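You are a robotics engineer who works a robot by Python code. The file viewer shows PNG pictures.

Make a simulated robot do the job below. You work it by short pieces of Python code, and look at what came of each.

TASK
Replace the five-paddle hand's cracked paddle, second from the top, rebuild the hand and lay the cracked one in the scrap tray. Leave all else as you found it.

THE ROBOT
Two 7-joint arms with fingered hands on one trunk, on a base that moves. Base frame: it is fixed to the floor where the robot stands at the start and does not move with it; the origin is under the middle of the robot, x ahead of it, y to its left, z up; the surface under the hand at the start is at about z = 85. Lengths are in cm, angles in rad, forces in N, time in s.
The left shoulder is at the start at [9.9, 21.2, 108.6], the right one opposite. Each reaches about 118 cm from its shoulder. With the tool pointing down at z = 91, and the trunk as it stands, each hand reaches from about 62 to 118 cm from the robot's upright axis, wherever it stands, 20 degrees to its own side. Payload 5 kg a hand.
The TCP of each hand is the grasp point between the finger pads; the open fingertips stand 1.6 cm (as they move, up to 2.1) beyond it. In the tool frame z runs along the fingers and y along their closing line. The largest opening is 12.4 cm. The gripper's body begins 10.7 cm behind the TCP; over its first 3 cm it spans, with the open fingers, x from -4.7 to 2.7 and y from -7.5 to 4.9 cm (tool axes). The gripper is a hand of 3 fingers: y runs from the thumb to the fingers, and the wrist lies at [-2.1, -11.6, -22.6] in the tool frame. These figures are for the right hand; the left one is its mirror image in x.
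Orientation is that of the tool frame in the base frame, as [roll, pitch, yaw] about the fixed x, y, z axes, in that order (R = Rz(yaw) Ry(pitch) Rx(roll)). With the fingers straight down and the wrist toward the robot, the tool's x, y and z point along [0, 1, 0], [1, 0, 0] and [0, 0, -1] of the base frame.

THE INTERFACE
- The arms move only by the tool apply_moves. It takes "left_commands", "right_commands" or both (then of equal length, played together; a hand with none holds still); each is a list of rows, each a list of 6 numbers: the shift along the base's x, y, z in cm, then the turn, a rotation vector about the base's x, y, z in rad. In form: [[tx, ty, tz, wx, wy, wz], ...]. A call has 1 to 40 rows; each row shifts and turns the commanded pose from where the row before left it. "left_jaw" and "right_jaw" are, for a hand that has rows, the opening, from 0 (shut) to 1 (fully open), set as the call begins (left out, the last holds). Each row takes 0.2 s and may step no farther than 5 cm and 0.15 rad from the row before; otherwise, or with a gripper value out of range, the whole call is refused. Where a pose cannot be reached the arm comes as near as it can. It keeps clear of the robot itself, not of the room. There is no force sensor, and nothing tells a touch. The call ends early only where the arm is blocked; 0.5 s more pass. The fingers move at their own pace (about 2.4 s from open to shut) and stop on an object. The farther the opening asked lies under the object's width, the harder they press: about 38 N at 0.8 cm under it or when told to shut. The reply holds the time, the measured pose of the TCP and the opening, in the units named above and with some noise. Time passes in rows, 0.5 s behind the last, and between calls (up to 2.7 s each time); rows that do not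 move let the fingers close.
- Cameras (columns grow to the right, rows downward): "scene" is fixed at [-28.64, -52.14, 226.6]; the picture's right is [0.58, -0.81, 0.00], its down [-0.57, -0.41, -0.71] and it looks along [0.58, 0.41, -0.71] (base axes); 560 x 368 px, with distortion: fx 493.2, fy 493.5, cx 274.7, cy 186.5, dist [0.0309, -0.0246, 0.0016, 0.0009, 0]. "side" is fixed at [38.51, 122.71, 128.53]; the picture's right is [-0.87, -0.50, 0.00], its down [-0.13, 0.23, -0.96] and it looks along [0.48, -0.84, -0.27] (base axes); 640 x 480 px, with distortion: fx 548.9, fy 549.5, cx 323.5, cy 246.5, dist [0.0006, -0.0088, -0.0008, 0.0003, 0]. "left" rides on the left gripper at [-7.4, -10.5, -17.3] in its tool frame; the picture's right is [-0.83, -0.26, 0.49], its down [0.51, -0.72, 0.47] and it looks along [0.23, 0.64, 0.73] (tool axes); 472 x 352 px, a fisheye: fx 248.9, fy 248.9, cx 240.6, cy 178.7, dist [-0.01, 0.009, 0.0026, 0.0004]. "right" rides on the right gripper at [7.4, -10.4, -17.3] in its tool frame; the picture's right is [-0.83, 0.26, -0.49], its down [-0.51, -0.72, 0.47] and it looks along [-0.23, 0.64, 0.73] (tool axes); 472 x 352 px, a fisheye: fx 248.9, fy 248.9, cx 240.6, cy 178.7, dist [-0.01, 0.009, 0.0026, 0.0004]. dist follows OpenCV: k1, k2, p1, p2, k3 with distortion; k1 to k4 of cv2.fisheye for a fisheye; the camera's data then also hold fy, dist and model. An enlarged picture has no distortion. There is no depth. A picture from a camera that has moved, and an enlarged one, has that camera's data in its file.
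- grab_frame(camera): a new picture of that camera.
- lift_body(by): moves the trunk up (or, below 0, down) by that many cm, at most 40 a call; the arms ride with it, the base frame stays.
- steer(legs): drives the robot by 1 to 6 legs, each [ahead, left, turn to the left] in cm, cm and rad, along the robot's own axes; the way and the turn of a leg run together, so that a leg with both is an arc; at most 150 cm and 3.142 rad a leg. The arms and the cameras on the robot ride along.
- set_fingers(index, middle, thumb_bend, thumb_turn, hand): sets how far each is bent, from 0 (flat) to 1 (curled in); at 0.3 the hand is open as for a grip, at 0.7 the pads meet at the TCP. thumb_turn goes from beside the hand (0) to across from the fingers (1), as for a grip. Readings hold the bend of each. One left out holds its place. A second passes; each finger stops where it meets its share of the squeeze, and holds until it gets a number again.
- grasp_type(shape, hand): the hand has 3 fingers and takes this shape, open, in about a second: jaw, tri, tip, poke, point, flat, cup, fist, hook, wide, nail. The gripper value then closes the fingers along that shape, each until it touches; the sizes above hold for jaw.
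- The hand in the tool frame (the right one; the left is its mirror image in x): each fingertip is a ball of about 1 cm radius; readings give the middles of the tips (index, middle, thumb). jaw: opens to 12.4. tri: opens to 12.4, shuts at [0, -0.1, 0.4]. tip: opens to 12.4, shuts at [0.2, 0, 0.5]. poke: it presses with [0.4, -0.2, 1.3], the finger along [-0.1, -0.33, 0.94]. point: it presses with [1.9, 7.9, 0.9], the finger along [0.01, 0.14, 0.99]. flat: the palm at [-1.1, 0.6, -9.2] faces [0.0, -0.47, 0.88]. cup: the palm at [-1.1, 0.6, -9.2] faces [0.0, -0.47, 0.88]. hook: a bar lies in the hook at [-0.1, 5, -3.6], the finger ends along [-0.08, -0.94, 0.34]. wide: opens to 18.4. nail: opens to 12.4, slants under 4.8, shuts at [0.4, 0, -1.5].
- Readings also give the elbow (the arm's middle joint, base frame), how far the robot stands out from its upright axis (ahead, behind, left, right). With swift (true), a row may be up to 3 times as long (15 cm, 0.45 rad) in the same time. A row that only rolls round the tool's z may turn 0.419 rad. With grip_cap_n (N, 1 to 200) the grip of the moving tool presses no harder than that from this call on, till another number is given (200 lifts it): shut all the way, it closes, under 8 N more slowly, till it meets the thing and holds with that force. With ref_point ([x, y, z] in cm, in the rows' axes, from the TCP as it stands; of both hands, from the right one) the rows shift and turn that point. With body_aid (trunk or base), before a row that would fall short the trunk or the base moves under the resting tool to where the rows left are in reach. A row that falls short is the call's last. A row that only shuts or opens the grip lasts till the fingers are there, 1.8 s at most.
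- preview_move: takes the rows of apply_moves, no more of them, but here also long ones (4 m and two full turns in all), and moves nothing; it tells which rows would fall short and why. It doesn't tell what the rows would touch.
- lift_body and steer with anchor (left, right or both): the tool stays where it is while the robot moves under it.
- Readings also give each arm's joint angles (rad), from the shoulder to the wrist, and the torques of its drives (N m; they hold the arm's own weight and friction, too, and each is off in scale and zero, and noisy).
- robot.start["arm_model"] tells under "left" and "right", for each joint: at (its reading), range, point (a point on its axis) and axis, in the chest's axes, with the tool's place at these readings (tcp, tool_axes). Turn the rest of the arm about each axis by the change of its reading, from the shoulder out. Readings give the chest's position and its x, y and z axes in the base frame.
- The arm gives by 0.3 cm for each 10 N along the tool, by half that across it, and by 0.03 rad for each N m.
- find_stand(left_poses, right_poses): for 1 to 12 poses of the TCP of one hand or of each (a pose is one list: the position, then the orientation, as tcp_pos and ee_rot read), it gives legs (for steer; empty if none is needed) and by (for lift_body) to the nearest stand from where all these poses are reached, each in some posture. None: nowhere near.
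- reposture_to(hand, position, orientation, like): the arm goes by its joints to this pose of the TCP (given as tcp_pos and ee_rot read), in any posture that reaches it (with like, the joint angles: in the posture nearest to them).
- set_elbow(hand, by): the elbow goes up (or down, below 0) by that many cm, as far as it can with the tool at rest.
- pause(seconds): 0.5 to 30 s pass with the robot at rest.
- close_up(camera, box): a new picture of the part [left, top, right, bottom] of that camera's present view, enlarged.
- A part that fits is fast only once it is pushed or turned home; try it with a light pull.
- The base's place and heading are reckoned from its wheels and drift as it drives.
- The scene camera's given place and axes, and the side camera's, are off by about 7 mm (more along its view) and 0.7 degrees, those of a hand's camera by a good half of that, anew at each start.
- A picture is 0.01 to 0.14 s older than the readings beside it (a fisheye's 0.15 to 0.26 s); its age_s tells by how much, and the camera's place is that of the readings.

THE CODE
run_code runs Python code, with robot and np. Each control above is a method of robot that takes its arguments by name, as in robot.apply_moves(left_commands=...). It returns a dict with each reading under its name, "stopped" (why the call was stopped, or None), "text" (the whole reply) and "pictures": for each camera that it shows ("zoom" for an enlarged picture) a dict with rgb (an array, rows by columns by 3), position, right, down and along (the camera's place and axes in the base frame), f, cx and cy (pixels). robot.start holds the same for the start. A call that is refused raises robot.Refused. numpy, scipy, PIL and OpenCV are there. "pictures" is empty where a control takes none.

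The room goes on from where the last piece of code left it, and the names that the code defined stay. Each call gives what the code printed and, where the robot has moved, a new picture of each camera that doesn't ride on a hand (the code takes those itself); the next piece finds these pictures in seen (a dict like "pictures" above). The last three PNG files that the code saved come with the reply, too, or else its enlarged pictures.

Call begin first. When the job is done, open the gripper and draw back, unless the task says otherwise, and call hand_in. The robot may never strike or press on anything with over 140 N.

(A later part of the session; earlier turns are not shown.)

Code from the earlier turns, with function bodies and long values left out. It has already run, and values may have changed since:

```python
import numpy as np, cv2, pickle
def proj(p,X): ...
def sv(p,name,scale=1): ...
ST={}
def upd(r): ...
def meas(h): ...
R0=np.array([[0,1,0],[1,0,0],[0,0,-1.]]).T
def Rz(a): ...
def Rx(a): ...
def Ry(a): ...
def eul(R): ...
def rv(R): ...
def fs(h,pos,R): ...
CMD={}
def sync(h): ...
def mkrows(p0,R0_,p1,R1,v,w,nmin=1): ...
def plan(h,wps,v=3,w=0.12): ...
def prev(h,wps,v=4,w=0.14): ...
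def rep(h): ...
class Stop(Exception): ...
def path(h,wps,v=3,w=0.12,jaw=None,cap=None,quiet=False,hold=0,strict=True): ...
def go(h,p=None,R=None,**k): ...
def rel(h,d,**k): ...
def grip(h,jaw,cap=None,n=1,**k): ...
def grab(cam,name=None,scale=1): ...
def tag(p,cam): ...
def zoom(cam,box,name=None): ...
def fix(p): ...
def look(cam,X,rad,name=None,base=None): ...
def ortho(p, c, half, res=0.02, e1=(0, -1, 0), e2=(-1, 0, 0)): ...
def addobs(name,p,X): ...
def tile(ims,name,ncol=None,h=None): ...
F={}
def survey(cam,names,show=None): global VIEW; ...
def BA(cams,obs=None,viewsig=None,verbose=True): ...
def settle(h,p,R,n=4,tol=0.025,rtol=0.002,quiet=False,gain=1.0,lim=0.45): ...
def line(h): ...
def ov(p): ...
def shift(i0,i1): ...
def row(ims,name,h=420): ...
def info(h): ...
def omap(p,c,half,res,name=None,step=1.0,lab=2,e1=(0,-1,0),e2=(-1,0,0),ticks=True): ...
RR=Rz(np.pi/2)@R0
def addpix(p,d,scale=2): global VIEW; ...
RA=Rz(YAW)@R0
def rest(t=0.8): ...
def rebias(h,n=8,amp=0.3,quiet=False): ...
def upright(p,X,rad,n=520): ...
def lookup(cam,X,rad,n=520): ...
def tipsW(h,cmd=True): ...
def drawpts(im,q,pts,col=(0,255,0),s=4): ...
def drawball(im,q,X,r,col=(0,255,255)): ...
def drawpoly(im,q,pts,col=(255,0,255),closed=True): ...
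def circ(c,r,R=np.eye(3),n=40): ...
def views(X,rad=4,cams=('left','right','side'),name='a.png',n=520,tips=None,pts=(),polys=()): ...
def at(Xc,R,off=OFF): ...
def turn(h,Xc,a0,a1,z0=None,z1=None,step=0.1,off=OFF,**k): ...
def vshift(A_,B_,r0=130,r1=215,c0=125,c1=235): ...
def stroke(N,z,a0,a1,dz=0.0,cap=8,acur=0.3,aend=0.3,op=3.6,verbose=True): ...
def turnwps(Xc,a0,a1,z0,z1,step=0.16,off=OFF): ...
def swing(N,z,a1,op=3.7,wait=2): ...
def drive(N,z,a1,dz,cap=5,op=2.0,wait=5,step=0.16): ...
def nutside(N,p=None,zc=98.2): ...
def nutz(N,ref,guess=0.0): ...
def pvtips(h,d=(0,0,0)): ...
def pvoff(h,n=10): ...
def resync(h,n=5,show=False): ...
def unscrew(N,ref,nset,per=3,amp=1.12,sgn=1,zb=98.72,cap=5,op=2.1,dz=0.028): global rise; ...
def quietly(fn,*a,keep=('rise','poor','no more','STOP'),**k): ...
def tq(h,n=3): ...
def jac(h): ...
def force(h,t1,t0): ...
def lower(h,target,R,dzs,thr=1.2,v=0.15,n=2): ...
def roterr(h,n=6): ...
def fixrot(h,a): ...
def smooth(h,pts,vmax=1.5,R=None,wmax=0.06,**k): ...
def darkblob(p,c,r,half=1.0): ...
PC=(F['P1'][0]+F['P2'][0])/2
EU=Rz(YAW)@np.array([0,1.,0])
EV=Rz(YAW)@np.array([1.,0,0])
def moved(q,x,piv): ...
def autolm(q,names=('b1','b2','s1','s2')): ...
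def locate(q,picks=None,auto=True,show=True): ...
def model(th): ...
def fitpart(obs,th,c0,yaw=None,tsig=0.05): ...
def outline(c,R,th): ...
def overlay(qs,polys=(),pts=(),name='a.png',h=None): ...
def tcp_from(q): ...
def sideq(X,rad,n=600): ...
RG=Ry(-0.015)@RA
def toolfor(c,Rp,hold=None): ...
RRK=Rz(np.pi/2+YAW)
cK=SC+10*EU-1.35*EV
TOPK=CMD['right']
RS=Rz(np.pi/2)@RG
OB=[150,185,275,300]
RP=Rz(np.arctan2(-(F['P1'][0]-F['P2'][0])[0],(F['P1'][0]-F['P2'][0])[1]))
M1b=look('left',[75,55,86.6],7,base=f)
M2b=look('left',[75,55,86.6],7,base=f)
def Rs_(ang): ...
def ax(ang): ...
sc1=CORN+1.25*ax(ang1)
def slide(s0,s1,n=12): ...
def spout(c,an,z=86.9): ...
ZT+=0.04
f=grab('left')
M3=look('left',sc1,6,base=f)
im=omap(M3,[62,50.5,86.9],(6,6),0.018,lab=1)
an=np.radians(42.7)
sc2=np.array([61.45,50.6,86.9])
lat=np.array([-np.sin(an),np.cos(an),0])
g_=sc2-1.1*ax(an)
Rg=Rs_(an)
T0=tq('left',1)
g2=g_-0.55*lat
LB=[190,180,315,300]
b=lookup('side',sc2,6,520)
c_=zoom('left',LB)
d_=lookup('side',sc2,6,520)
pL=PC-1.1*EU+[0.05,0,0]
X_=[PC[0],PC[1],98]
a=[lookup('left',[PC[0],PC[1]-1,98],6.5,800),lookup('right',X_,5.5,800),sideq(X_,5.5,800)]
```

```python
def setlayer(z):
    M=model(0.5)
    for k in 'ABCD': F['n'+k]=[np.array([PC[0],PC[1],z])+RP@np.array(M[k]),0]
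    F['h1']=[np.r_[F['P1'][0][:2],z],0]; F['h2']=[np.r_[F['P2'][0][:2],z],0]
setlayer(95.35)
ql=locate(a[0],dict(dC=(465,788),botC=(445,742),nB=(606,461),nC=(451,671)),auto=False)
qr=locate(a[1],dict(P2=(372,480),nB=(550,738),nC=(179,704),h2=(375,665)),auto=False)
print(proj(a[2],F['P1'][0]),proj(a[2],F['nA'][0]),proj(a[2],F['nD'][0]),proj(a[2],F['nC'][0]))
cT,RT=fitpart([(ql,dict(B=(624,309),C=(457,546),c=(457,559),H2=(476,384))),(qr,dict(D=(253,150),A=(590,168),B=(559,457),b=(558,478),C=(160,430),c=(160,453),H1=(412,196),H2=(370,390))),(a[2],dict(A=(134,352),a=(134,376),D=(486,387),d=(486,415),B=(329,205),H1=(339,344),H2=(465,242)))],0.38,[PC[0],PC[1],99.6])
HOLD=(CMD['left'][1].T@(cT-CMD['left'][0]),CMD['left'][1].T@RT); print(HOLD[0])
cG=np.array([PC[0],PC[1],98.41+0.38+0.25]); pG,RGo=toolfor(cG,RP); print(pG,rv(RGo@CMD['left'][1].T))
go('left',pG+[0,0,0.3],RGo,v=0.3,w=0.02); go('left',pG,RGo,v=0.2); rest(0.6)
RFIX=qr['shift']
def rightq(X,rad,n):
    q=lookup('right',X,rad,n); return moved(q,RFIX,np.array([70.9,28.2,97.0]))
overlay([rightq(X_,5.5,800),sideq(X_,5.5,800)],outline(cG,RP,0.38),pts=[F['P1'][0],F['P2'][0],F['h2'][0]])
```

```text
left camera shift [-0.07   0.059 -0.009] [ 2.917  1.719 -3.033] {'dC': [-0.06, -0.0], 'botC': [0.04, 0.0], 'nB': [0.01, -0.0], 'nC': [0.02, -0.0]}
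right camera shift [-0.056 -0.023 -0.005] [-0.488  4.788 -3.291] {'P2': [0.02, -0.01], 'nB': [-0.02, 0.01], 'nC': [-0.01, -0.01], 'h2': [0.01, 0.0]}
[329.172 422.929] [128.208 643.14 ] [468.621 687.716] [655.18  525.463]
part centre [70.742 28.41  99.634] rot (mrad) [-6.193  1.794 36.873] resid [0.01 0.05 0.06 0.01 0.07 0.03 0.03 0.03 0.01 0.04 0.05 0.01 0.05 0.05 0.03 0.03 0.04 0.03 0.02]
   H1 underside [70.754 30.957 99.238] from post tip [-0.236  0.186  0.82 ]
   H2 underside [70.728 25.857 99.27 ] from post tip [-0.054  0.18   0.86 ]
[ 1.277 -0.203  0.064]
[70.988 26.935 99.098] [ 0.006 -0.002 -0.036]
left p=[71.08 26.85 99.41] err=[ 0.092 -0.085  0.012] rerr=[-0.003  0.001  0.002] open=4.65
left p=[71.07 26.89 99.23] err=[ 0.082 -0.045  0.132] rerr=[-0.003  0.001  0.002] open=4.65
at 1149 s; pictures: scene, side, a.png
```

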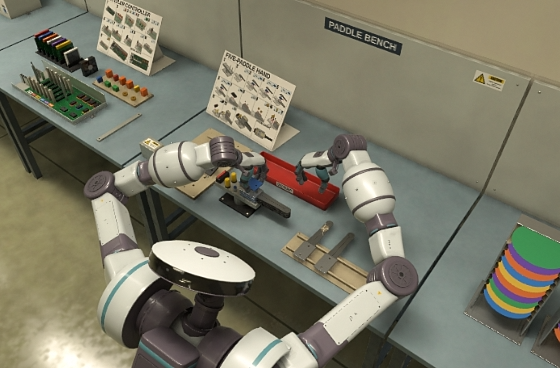

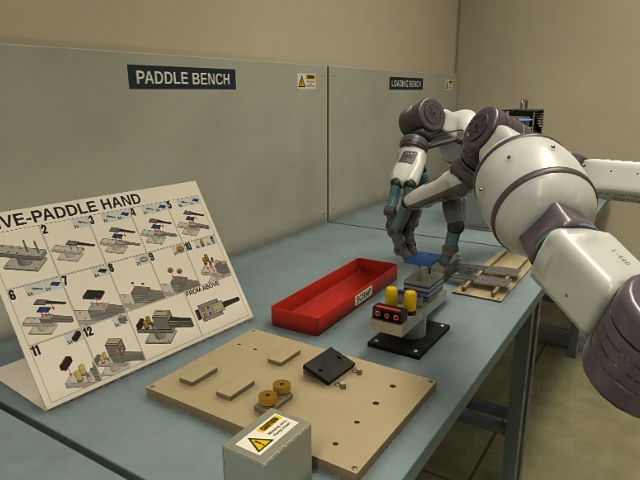

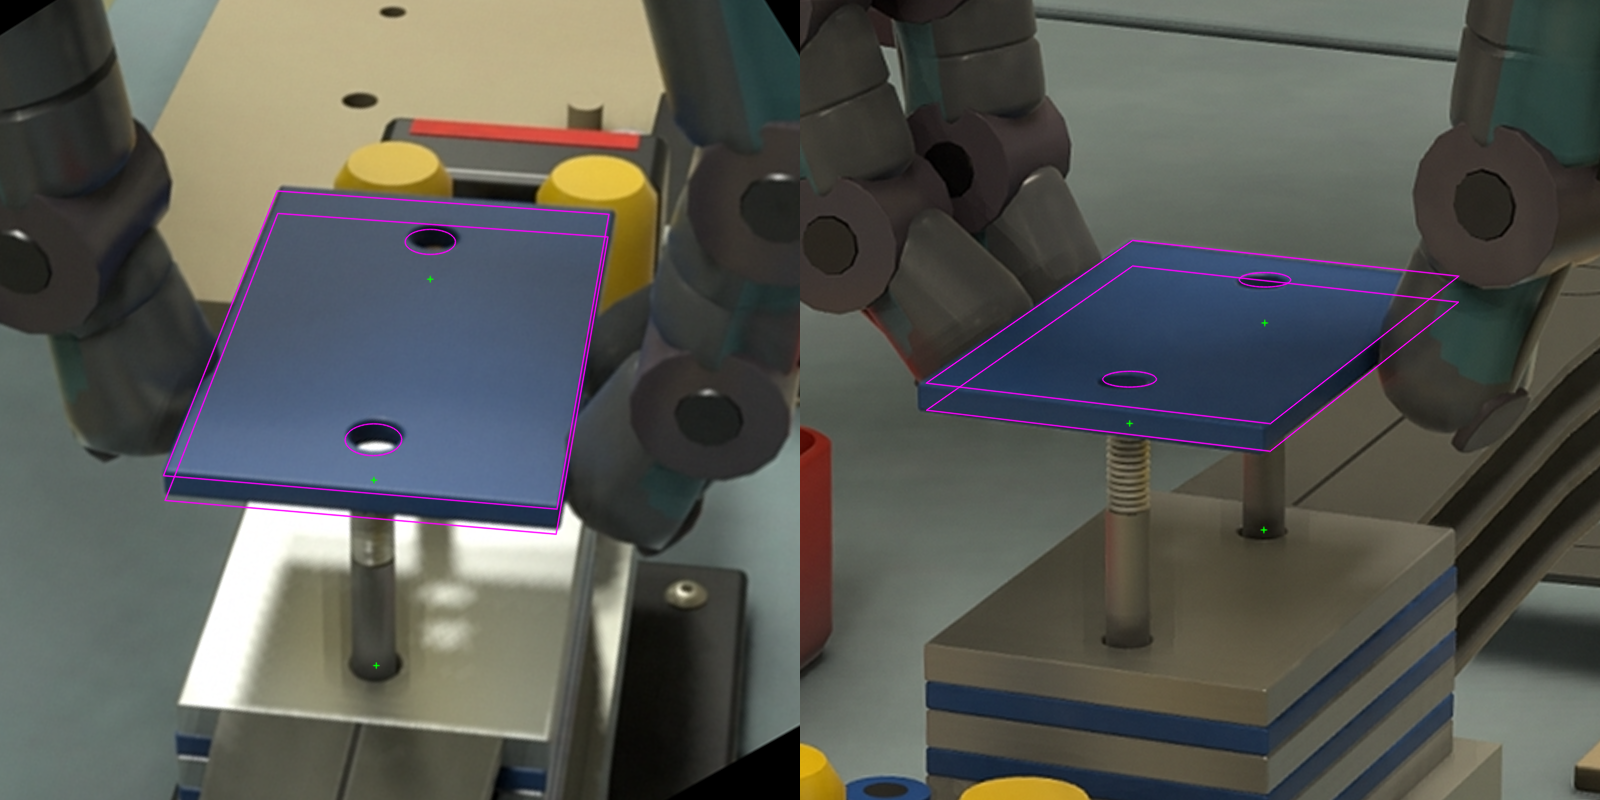

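```python
pG=pG+[-0.04,-0.05,0]
r_=lower('left',pG,RGo,(-0.25,-0.45,-0.7,-1.1),thr=1.5,v=0.1,n=1); print(r_); info('left')
row([rightq(X_,5.5,600),sideq(X_,5.5,600)],'a.png',h=600)
```

```text
dz -0.25 F [ 0.093 -0.032 -0.173] meas z 98.99
dz -0.45 F [ 0.168 -0.225 -0.154] meas z 98.67
dz -0.7 F [-0.084 -0.155 -0.047] meas z 98.52
dz -1.1 F [ 0.095  0.173 -0.116] meas z 98.15
None
left open 4.7 tips [[-0.87, 3.24, 0.54], [1.61, 3.14, 0.37], [-0.02, -3.41, 0.3]] tq [26.39, 6.15, 16.82, 2.41, -0.88, 1.09, -0.05]
at 1155 s; pictures: scene, side, a.png
```

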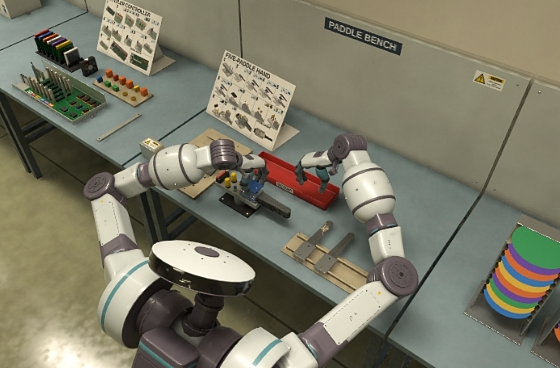

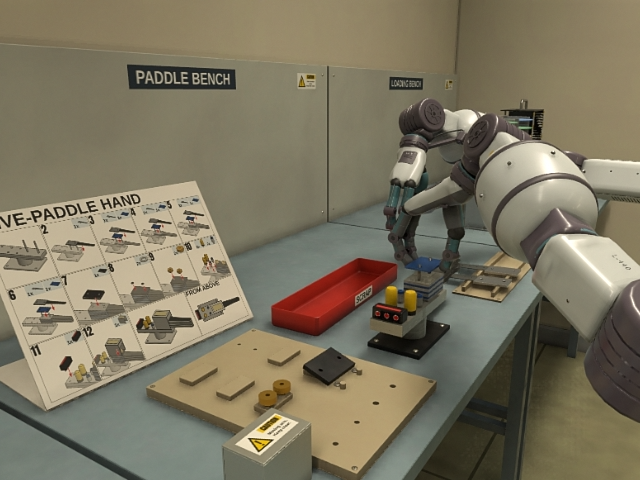

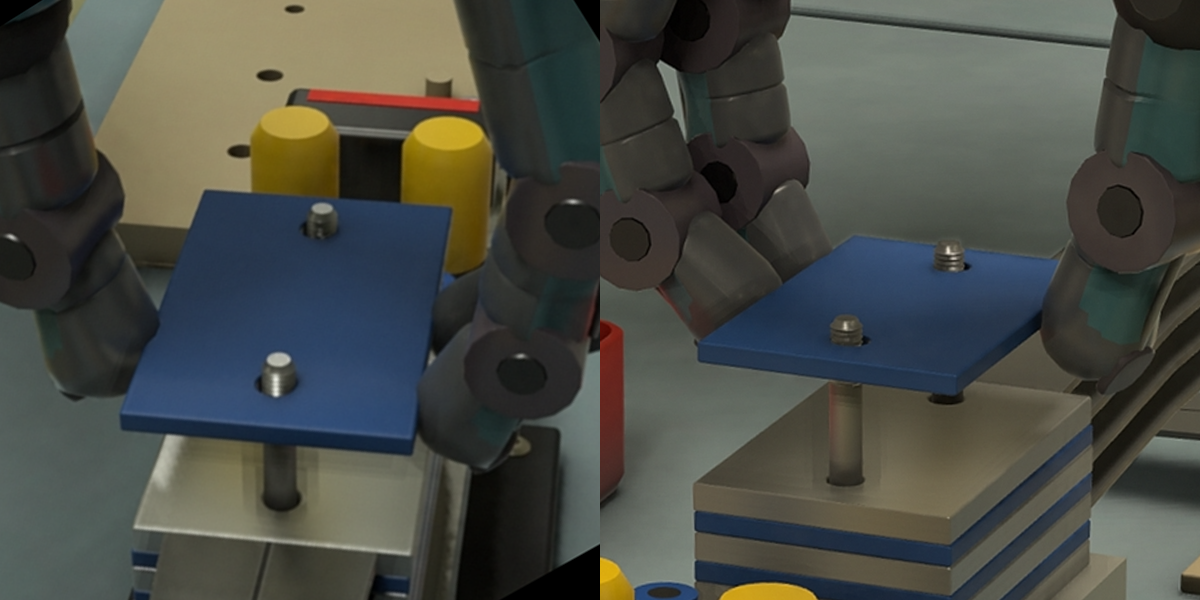

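```python
pG=pG+[0.03,0,0]
r_=lower('left',pG,RGo,(-2.0,-2.8,-3.1,-3.25),thr=2.0,v=0.15,n=1); print(r_)
grip('left',5.9/12.4,n=6); rest(0.5); rel('left',[0,0,5],v=0.8); rest(0.5)
b=[rightq([PC[0],PC[1],96],5.5,520),sideq([PC[0],PC[1],96],5.5,520)]
go('left',[72,40,108],RA); go('left',[78,58,110],RA)
pT=TOPK[0].copy(); RS2=Ry(0.03)@RS
cTop=cK-[0.08,0,0]; pT=cTop+1.66*EV; pT[2]=87.2; pT[1]+=0.1; print(pT,TOPK[0])
path('right',[([80,-4,102],RR),(pT+[0,0,8],RS2)],jaw=5.9/12.4); resync('right',10,True); go('right',pT+[0,0,2],RS2,v=1); rest(0.6)
q=lookup('right',cTop,6,520); im=q['rgb'].copy()
for pl in outline(cTop,RRK@Rx(0.03),0.52): drawpoly(im,q,pl)
row(b+[im],'a.png',h=520)
```

```text
dz -2.0 F [ 0.414 -0.363 -1.006] meas z 97.21
dz -2.8 F [-2.374 -0.871 -0.192] meas z 96.48
dz -3.1 F [-2.868  0.312  4.56 ] meas z 96.28
-3.1
left p=[71.13 26.92 96.02] err=[0.152 0.035 0.022] rerr=[-0.003  0.001  0.002] open=5.94
left p=[ 71.    26.92 100.97] err=[ 0.022  0.035 -0.028] rerr=[-0.003  0.001  0.002] open=5.94
left p=[ 72.06  39.84 108.09] err=[ 0.06 -0.16  0.09] rerr=[-0.005  0.002 -0.006] open=5.94
left p=[ 78.02  57.99 110.09] err=[ 0.02 -0.01  0.09] rerr=[-0.008  0.006 -0.008] open=5.94
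[65.57  -8.837 87.2  ] [65.482 -8.739 87.181]
right p=[65.6  -9.03 95.26] err=[ 0.03  -0.193  0.06 ] rerr=[-0.002 -0.007  0.002] open=5.93
resync right [ 0.009 -0.03   0.018]
right p=[65.48 -8.82 89.2 ] err=[-0.09   0.017  0.   ] rerr=[-0.005 -0.     0.005] open=5.93
at 1175 s; pictures: scene, side, a.png
```

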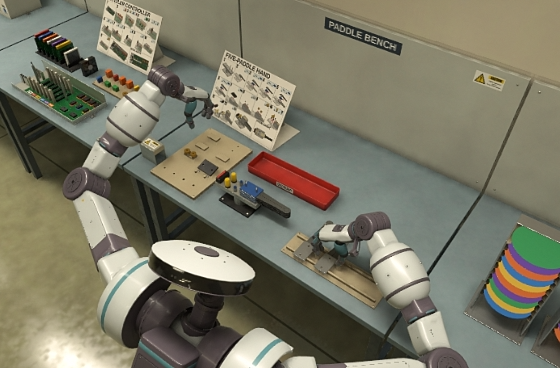

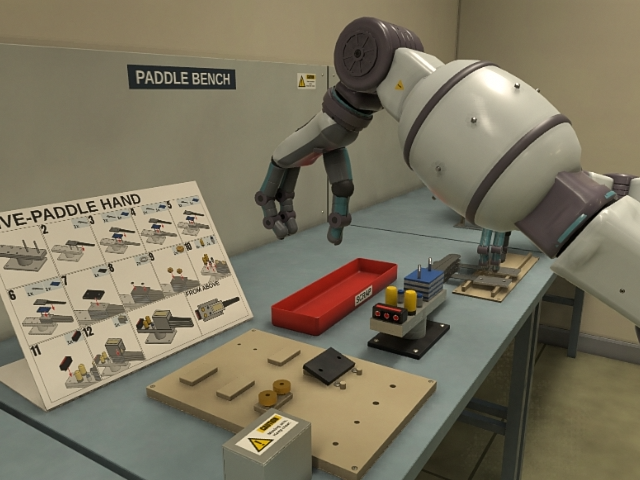

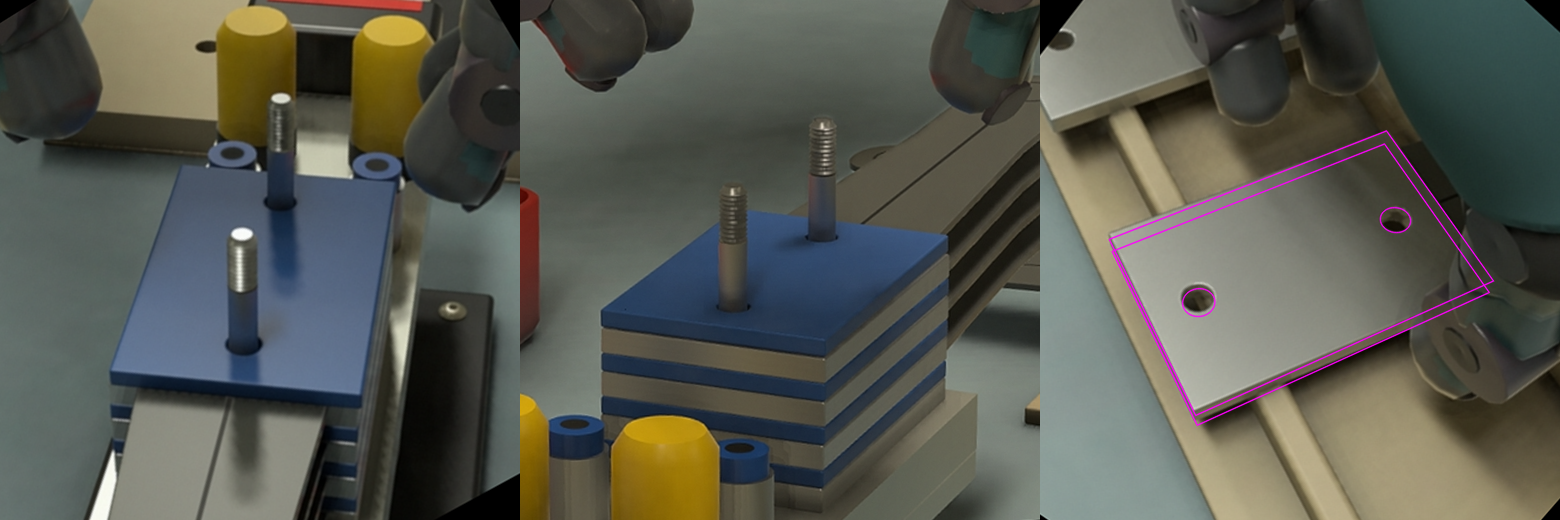

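```python
go('left',[80,58,113],RA,quiet=True)
T0=tq('right',1); go('right',pT,RS2,v=0.4); print(force('right',tq('right',1),T0))
grip('right',0,cap=12,n=8); info('right')
a=zoom('right',OB); rel('right',[0,0,1.2],v=0.15); rest(0.5); info('right'); b=zoom('right',OB)
row([a,b],'b.png',h=400)
assert ST['right_opening']>3.8
RI=Rx(-0.06)@Rz(0.015)@Ry(0.01)@RG; pI=np.array([71.0,26.58,99.9])
smooth('right',[pT+[0,0,9]],vmax=1.8)
smooth('right',[[68,8,102.5],pI+[0,0,2]],vmax=2.4,R=[Rz(np.pi/4)@RG,RI],wmax=0.11); resync('right',10,True)
go('right',pI,RI,v=0.5); rest(0.6); info('right')
a=[lookup('right',[PC[0],PC[1]+1,98],6.5,900),sideq([70.7,27,98],5.5,900)]; row(a,'a.png',h=900)
```

```text
right p=[65.69 -9.02 87.09] err=[ 0.12  -0.183 -0.11 ] rerr=[-0.005 -0.     0.005] open=5.93
[ 0.294  0.154 -1.291]
right p=[65.69 -9.   87.11] err=[ 0.12  -0.163 -0.09 ] rerr=[-0.005 -0.001  0.005] open=4.45
right open 4.45 tips [[0.8, 3.17, 0.52], [-1.62, 3.19, 0.58], [0.02, -3.47, 0.46]] tq [48.13, 5.3, 25.87, 2.34, 0.62, 1.05, 0.3]
right p=[65.67 -8.82 88.46] err=[0.1   0.017 0.06 ] rerr=[-0.005 -0.001  0.005] open=4.39
right open 4.39 tips [[0.8, 3.17, 0.52], [-1.62, 3.19, 0.58], [0.02, -3.47, 0.46]] tq [49.46, 4.14, 26.27, 1.05, 0.78, 1.26, 0.31]
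right p=[65.56 -8.86 96.31] err=[-0.01  -0.023  0.11 ] rerr=[-0.005 -0.     0.005] open=4.39
right p=[ 71.13  26.57 101.83] err=[ 0.13 -0.01 -0.07] rerr=[-0.     0.002  0.001] open=4.38
resync right [ 0.033 -0.039  0.088]
right p=[70.83 26.58 99.9 ] err=[-0.17  0.    0.  ] rerr=[-0.     0.002  0.001] open=4.38
right open 4.38 tips [[0.77, 3.08, 0.57], [-1.62, 3.19, 0.58], [0.02, -3.47, 0.46]] tq [57.15, 3.38, 26.56, -7.96, -0.98, 0.13, 0.03]
at 1194 s; pictures: scene, side, b.png, a.png
```

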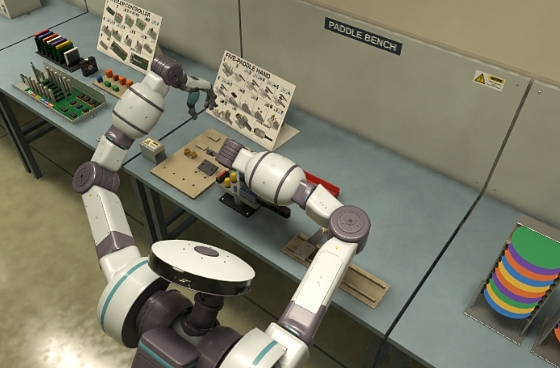

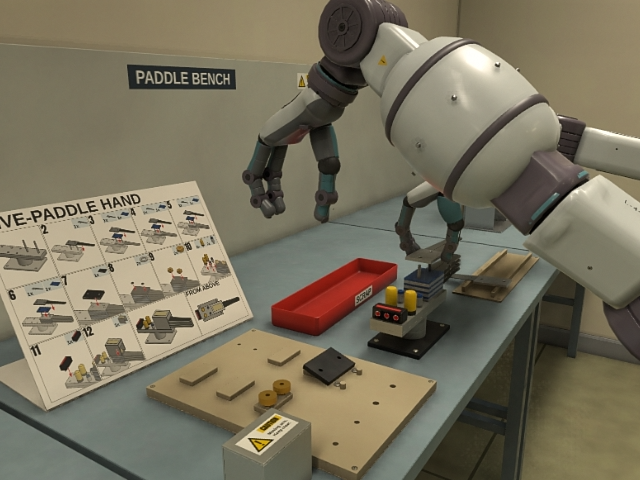

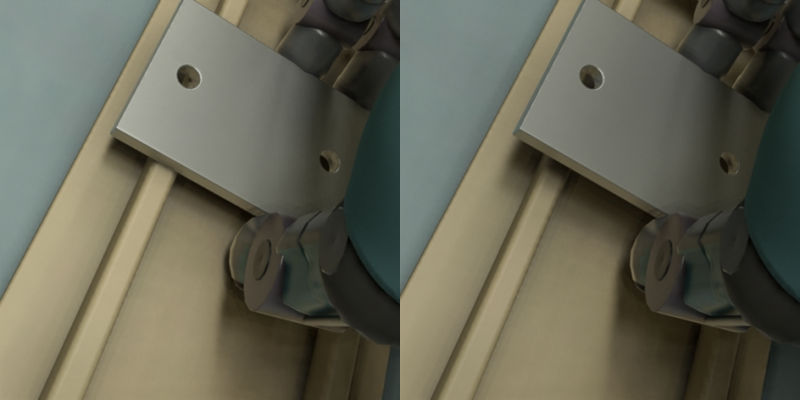

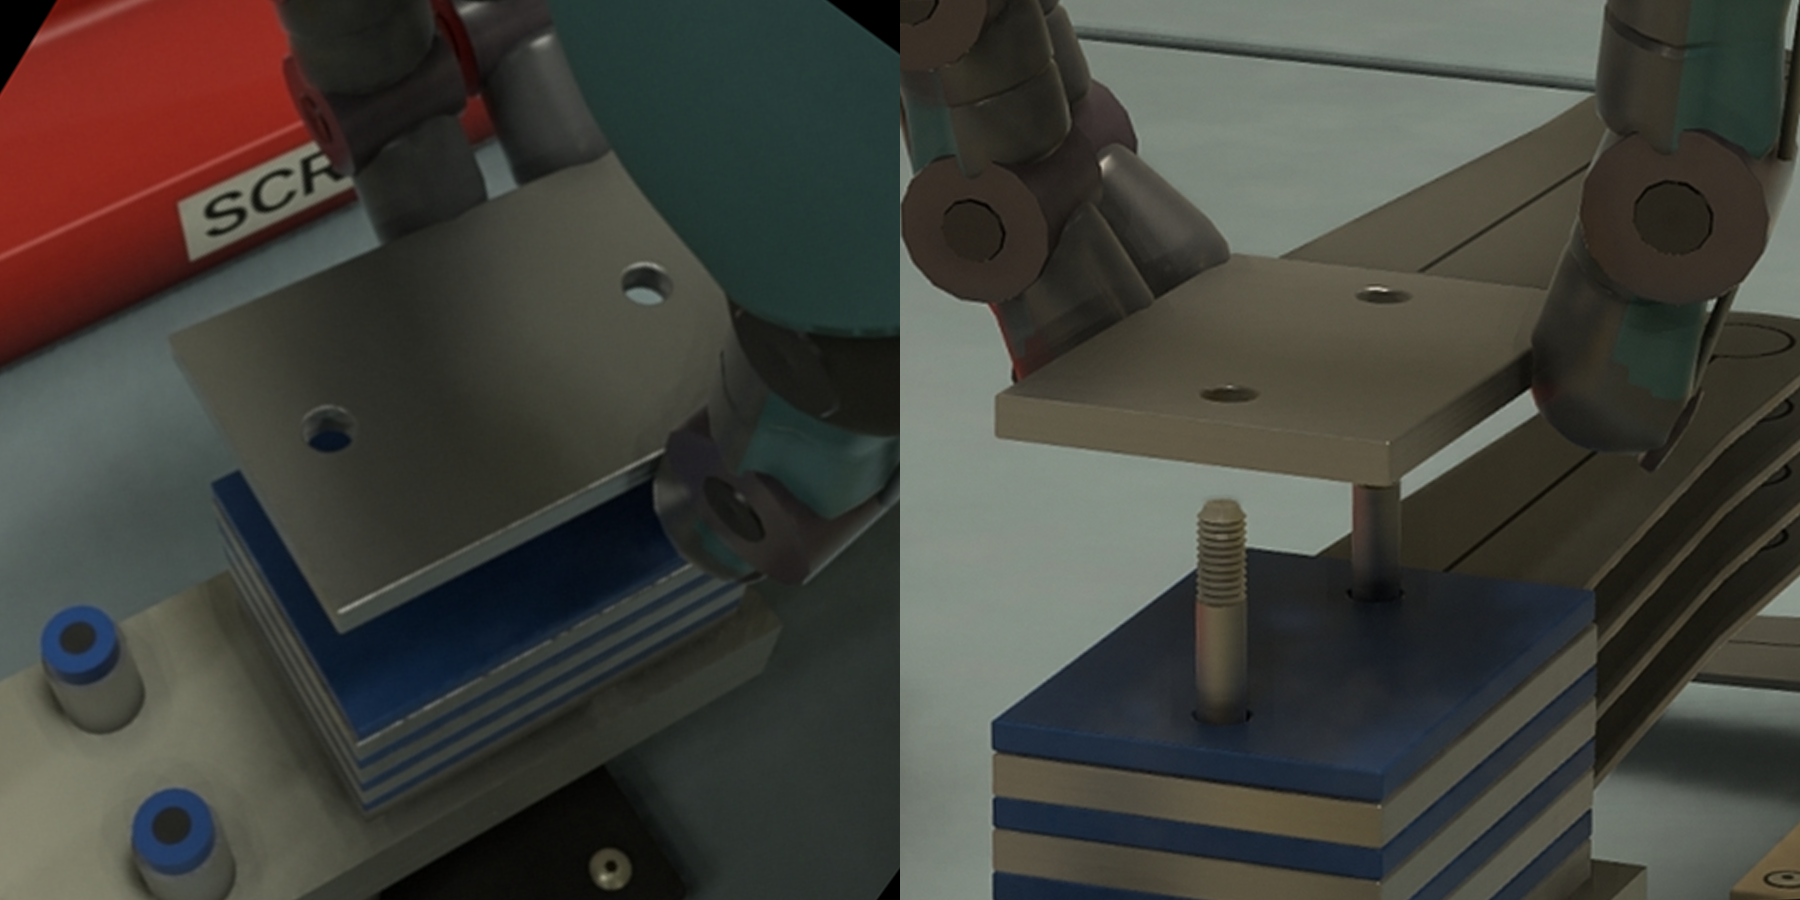

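```python
qr=locate(a[0],dict(s2=(611,866))); cT,RT=fitpart([(qr,dict(A=(171,337),D=(336,613),d=(342,634),H1=(327,428),H2=(646,283))),(a[1],dict(A=(96,396),a=(95,436),D=(488,442),d=(488,486),H1=(329,394),H2=(483,295),B=(333,253)))],0.52,[PC[0],PC[1],99.8])
t,R_=tcp_from(qr); print('tcp by landmarks',t,'cmd',CMD['right'][0]); HOLD=(CMD['right'][1].T@(cT-CMD['right'][0]),CMD['right'][1].T@RT); print(HOLD[0])
cG=np.array([PC[0],PC[1],98.41+0.52+0.25]); pG,RGo=toolfor(cG,RP); print(pG,rv(RGo@CMD['right'][1].T))
go('right',pG+[0,0,0.4],RGo,v=0.3,w=0.02); go('right',pG,RGo,v=0.2); rest(0.6)
a=[lookup('right',[PC[0],PC[1]+1,98],6.5,800),sideq([70.7,27,98],5.5,800)]
qr=locate(a[0]); overlay([qr,a[1]],outline(cG,RP,0.52))
```

```text
right camera shift [-0.169 -0.146  0.034] [ 1.03  -0.026 -1.418] {'b1': [0.0, -0.02], 'b2': [0.0, 0.01], 's2': [-0.0, 0.0]}
part centre [70.767 28.326 99.728] rot (mrad) [27.223 -5.563 -0.248] resid [0.04 0.03 0.04 0.03 0.03 0.01 0.03 0.01 0.01 0.01 0.01 0.02]
   H1 underside [70.878 30.887 99.278] from post tip [-0.113  0.116  0.86 ]
   H2 underside [70.663 25.794 99.138] from post tip [-0.119  0.116  0.729]
tcp by landmarks [70.871 26.606 99.786] cmd [71.   26.58 99.9 ]
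[ 1.746 -0.28   0.066]
[71.122 26.484 99.398] [-0.027  0.006  0.001]
right p=[71.16 26.42 99.73] err=[ 0.038 -0.064 -0.068] rerr=[-0.004  0.    -0.002] open=4.38
right p=[71.16 26.54 99.29] err=[ 0.038  0.056 -0.108] rerr=[-0.002 -0.002 -0.003] open=4.47
right camera shift [-0.098  0.025  0.03 ] [ 0.143 -0.38  -0.508] {'b1': [0.0, -0.01], 'b2': [-0.0, 0.01]}
at 1196 s; pictures: scene, side, a.png
```

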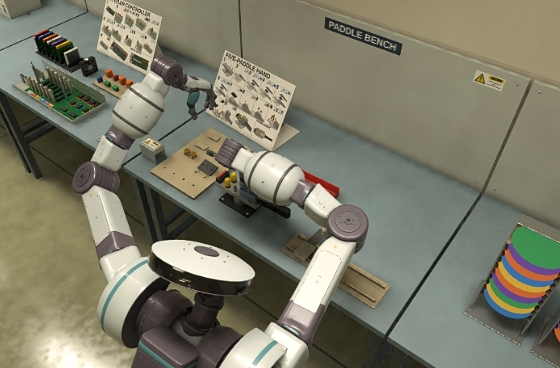

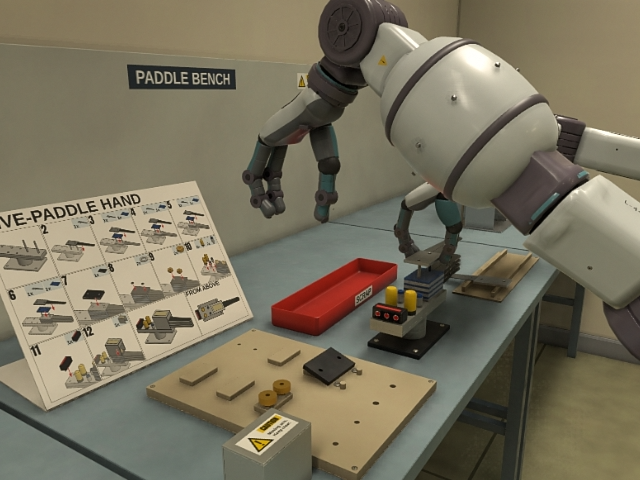

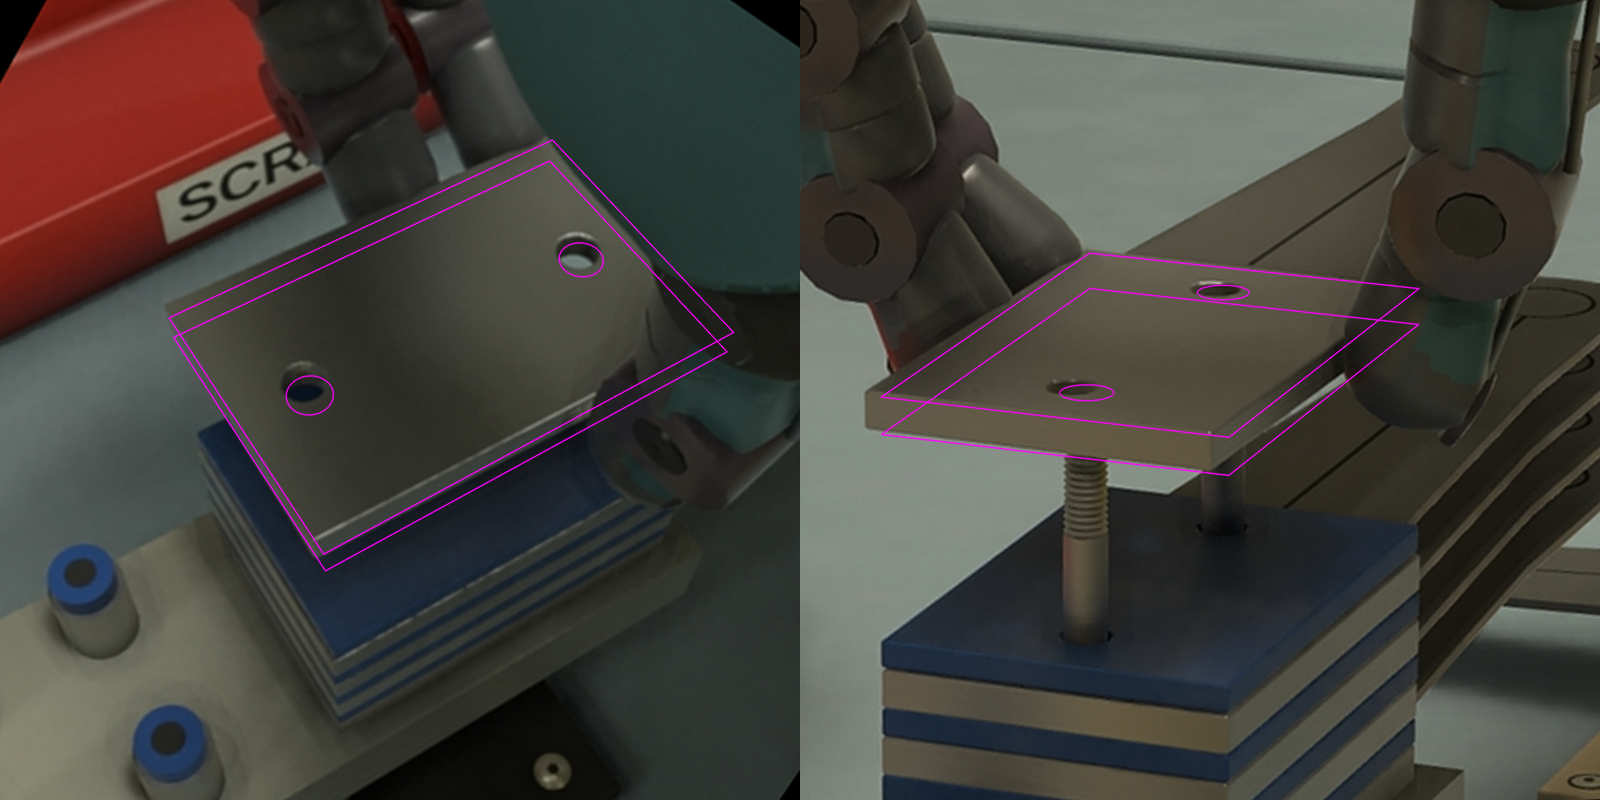

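```python
cT,RT=fitpart([(qr,dict(A=(165,305),D=(314,538),H1=(304,381),H2=(578,250))),(a[1],dict(A=(65,389),a=(65,427),D=(410,432),d=(411,472),H1=(273,388),H2=(416,290)))],0.52,[PC[0],PC[1],99.2])
t,R_=tcp_from(qr); print('tcp by landmarks',t,'cmd',CMD['right'][0]); HOLD=(CMD['right'][1].T@(cT-CMD['right'][0]),CMD['right'][1].T@RT); print(HOLD[0])
pG2,RGo2=toolfor(cG,RP); pG2=0.25*pG+0.75*pG2; print(pG2,rv(RGo2@CMD['right'][1].T))
go('right',pG2,RGo2,v=0.1,w=0.01); rest(0.6)
a=[lookup('right',[PC[0],PC[1]+1,98],6.5,800),sideq([70.7,27,98],5.5,800)]
qr=locate(a[0]); overlay([qr,a[1]],outline(cG,RP,0.52))
```

```text
part centre [71.073 28.174 99.206] rot (mrad) [  2.059  -2.266 -15.887] resid [0.04 0.02 0.01 0.03 0.02 0.02 0.01 0.02 0.03 0.03]
   H1 underside [71.221 30.721 98.691] from post tip [ 0.231 -0.05   0.274]
   H2 underside [70.926 25.63  98.68 ] from post tip [ 0.144 -0.047  0.271]
tcp by landmarks [71.079 26.455 99.382] cmd [71.122 26.484 99.398]
[ 1.699 -0.093  0.045]
[71.004 26.522 99.382] [-0.002  0.002  0.017]
right p=[71.02 26.52 99.36] err=[ 0.016 -0.002 -0.022] rerr=[-0.005  0.004 -0.005] open=4.40
right camera shift [-0.145 -0.026  0.025] [ 0.027 -0.427 -0.962] {'b1': [0.01, -0.01], 'b2': [-0.0, 0.01]}
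at 1197 s; pictures: scene, side, a.png
```

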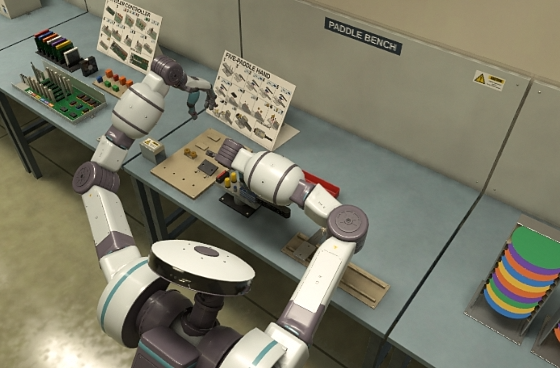

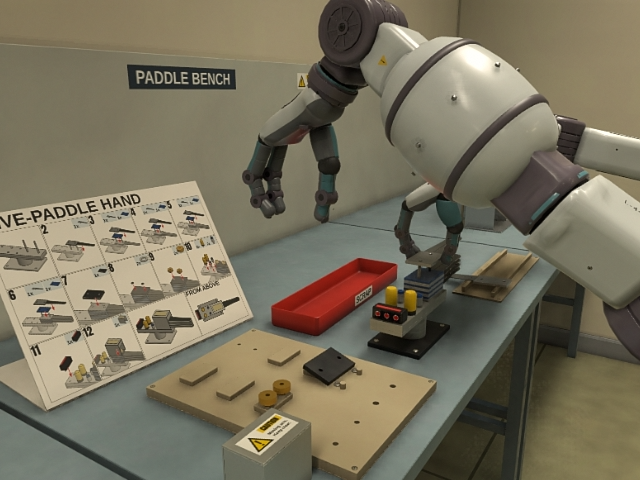

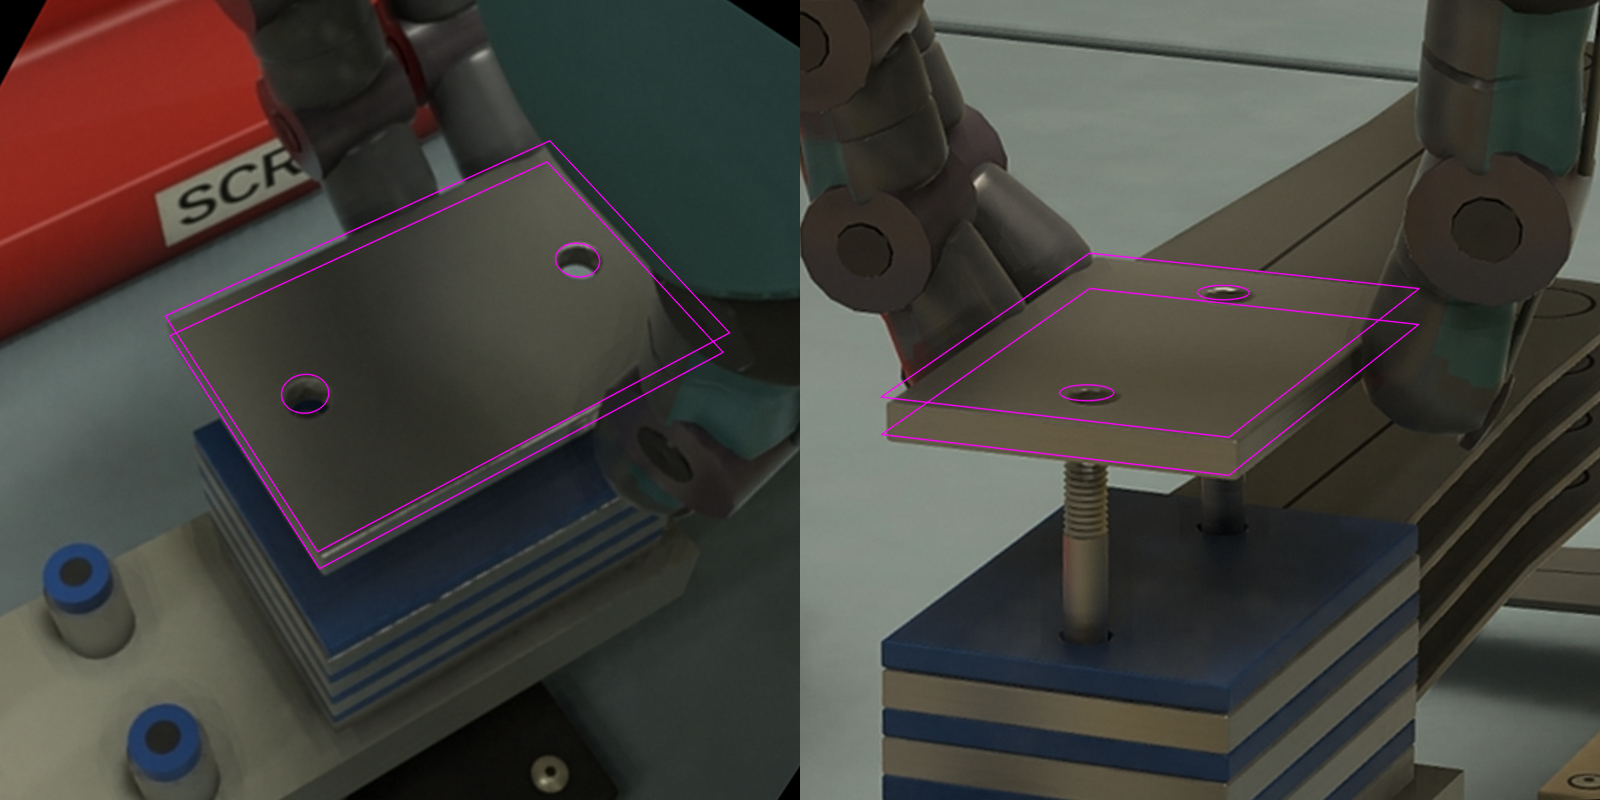

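```python
pG,RGo=pG2+[0.02,0,0],RGo2
r_=lower('right',pG,RGo,(-0.25,-0.45,-0.7,-1.1),thr=3.0,v=0.1,n=1); print(r_); info('right')
a=[lookup('right',[PC[0],PC[1]+1,97.5],6,520),sideq([70.7,27,97.5],5.5,520)]; row(a,'a.png',h=520)
```

```text
dz -0.25 F [-0.708 -1.127 -0.07 ] meas z 99.07
dz -0.45 F [-1.038 -1.237  0.287] meas z 98.86
dz -0.7 F [ 0.12  -0.275 -0.24 ] meas z 98.65
dz -1.1 F [-0.292 -1.198  0.566] meas z 98.16
None
right open 4.39 tips [[0.88, 3.13, 0.45], [-1.56, 3.1, 0.5], [-0.09, -3.41, 0.36]] tq [57.73, 2.87, 25.94, -5.48, -0.88, 0.17, 0.15]
at 1203 s; pictures: scene, side, a.png
```

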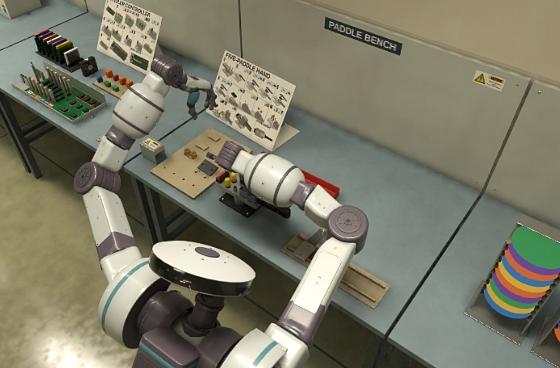

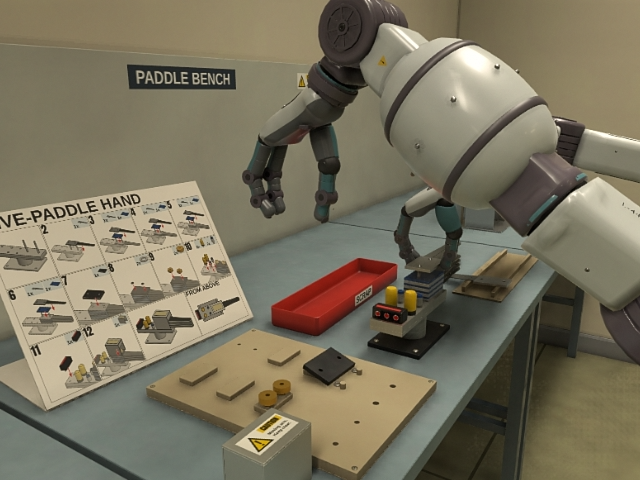

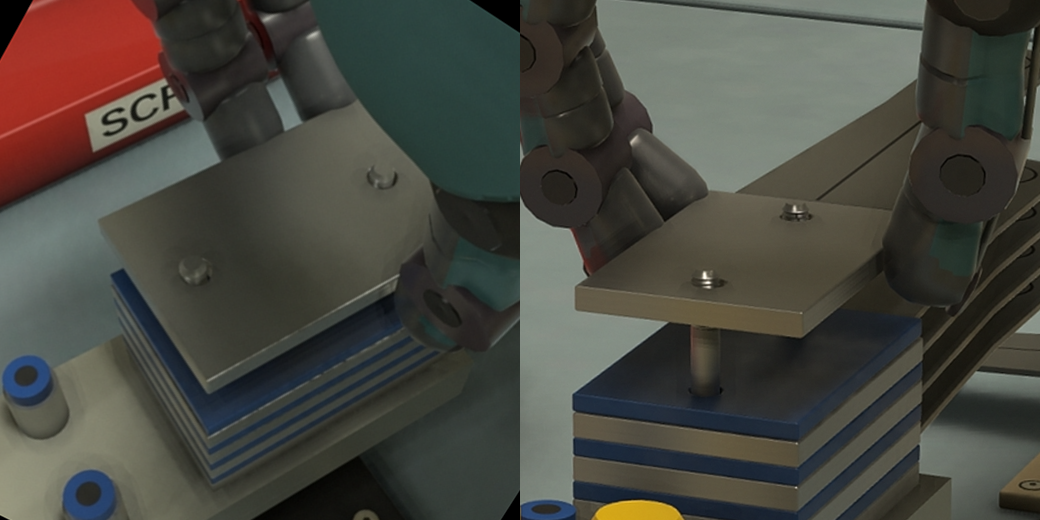

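```python
r_=lower('right',pG,RGo,(-1.8,-2.4,-2.7,-2.88),thr=3.5,v=0.15,n=1); print(r_)
grip('right',5.9/12.4,n=6); rest(0.5); rel('right',[0,0,5],v=0.8); rest(0.5)
sv(sideq([70.7,22,95.5],8,600),'b.png')
path('right',[([71,26,106],RG),([78,8,106],Rz(1.0)@R0),([82,9,100],RR)])
CQ=[upright(M1b,[76.3,55,87.3],5.5,620),upright(M2b,[76.3,55,87.3],5.5,620),lookup('side',[76.3,55,87.3],5.5,620)]
row(CQ,'a.png',h=620)
```

```text
dz -1.8 F [-1.086 -0.141  8.237] meas z 97.84
-1.8
right p=[70.86 26.54 97.44] err=[-0.164  0.018 -0.142] rerr=[-0.006  0.004 -0.004] open=5.90
right p=[ 70.91  26.49 102.5 ] err=[-0.114 -0.032 -0.082] rerr=[-0.006  0.005 -0.004] open=5.90
right p=[81.97  8.98 99.97] err=[-0.03 -0.02 -0.03] rerr=[ 0.007 -0.001 -0.005] open=5.90
at 1214 s; pictures: scene, side, b.png, a.png
```

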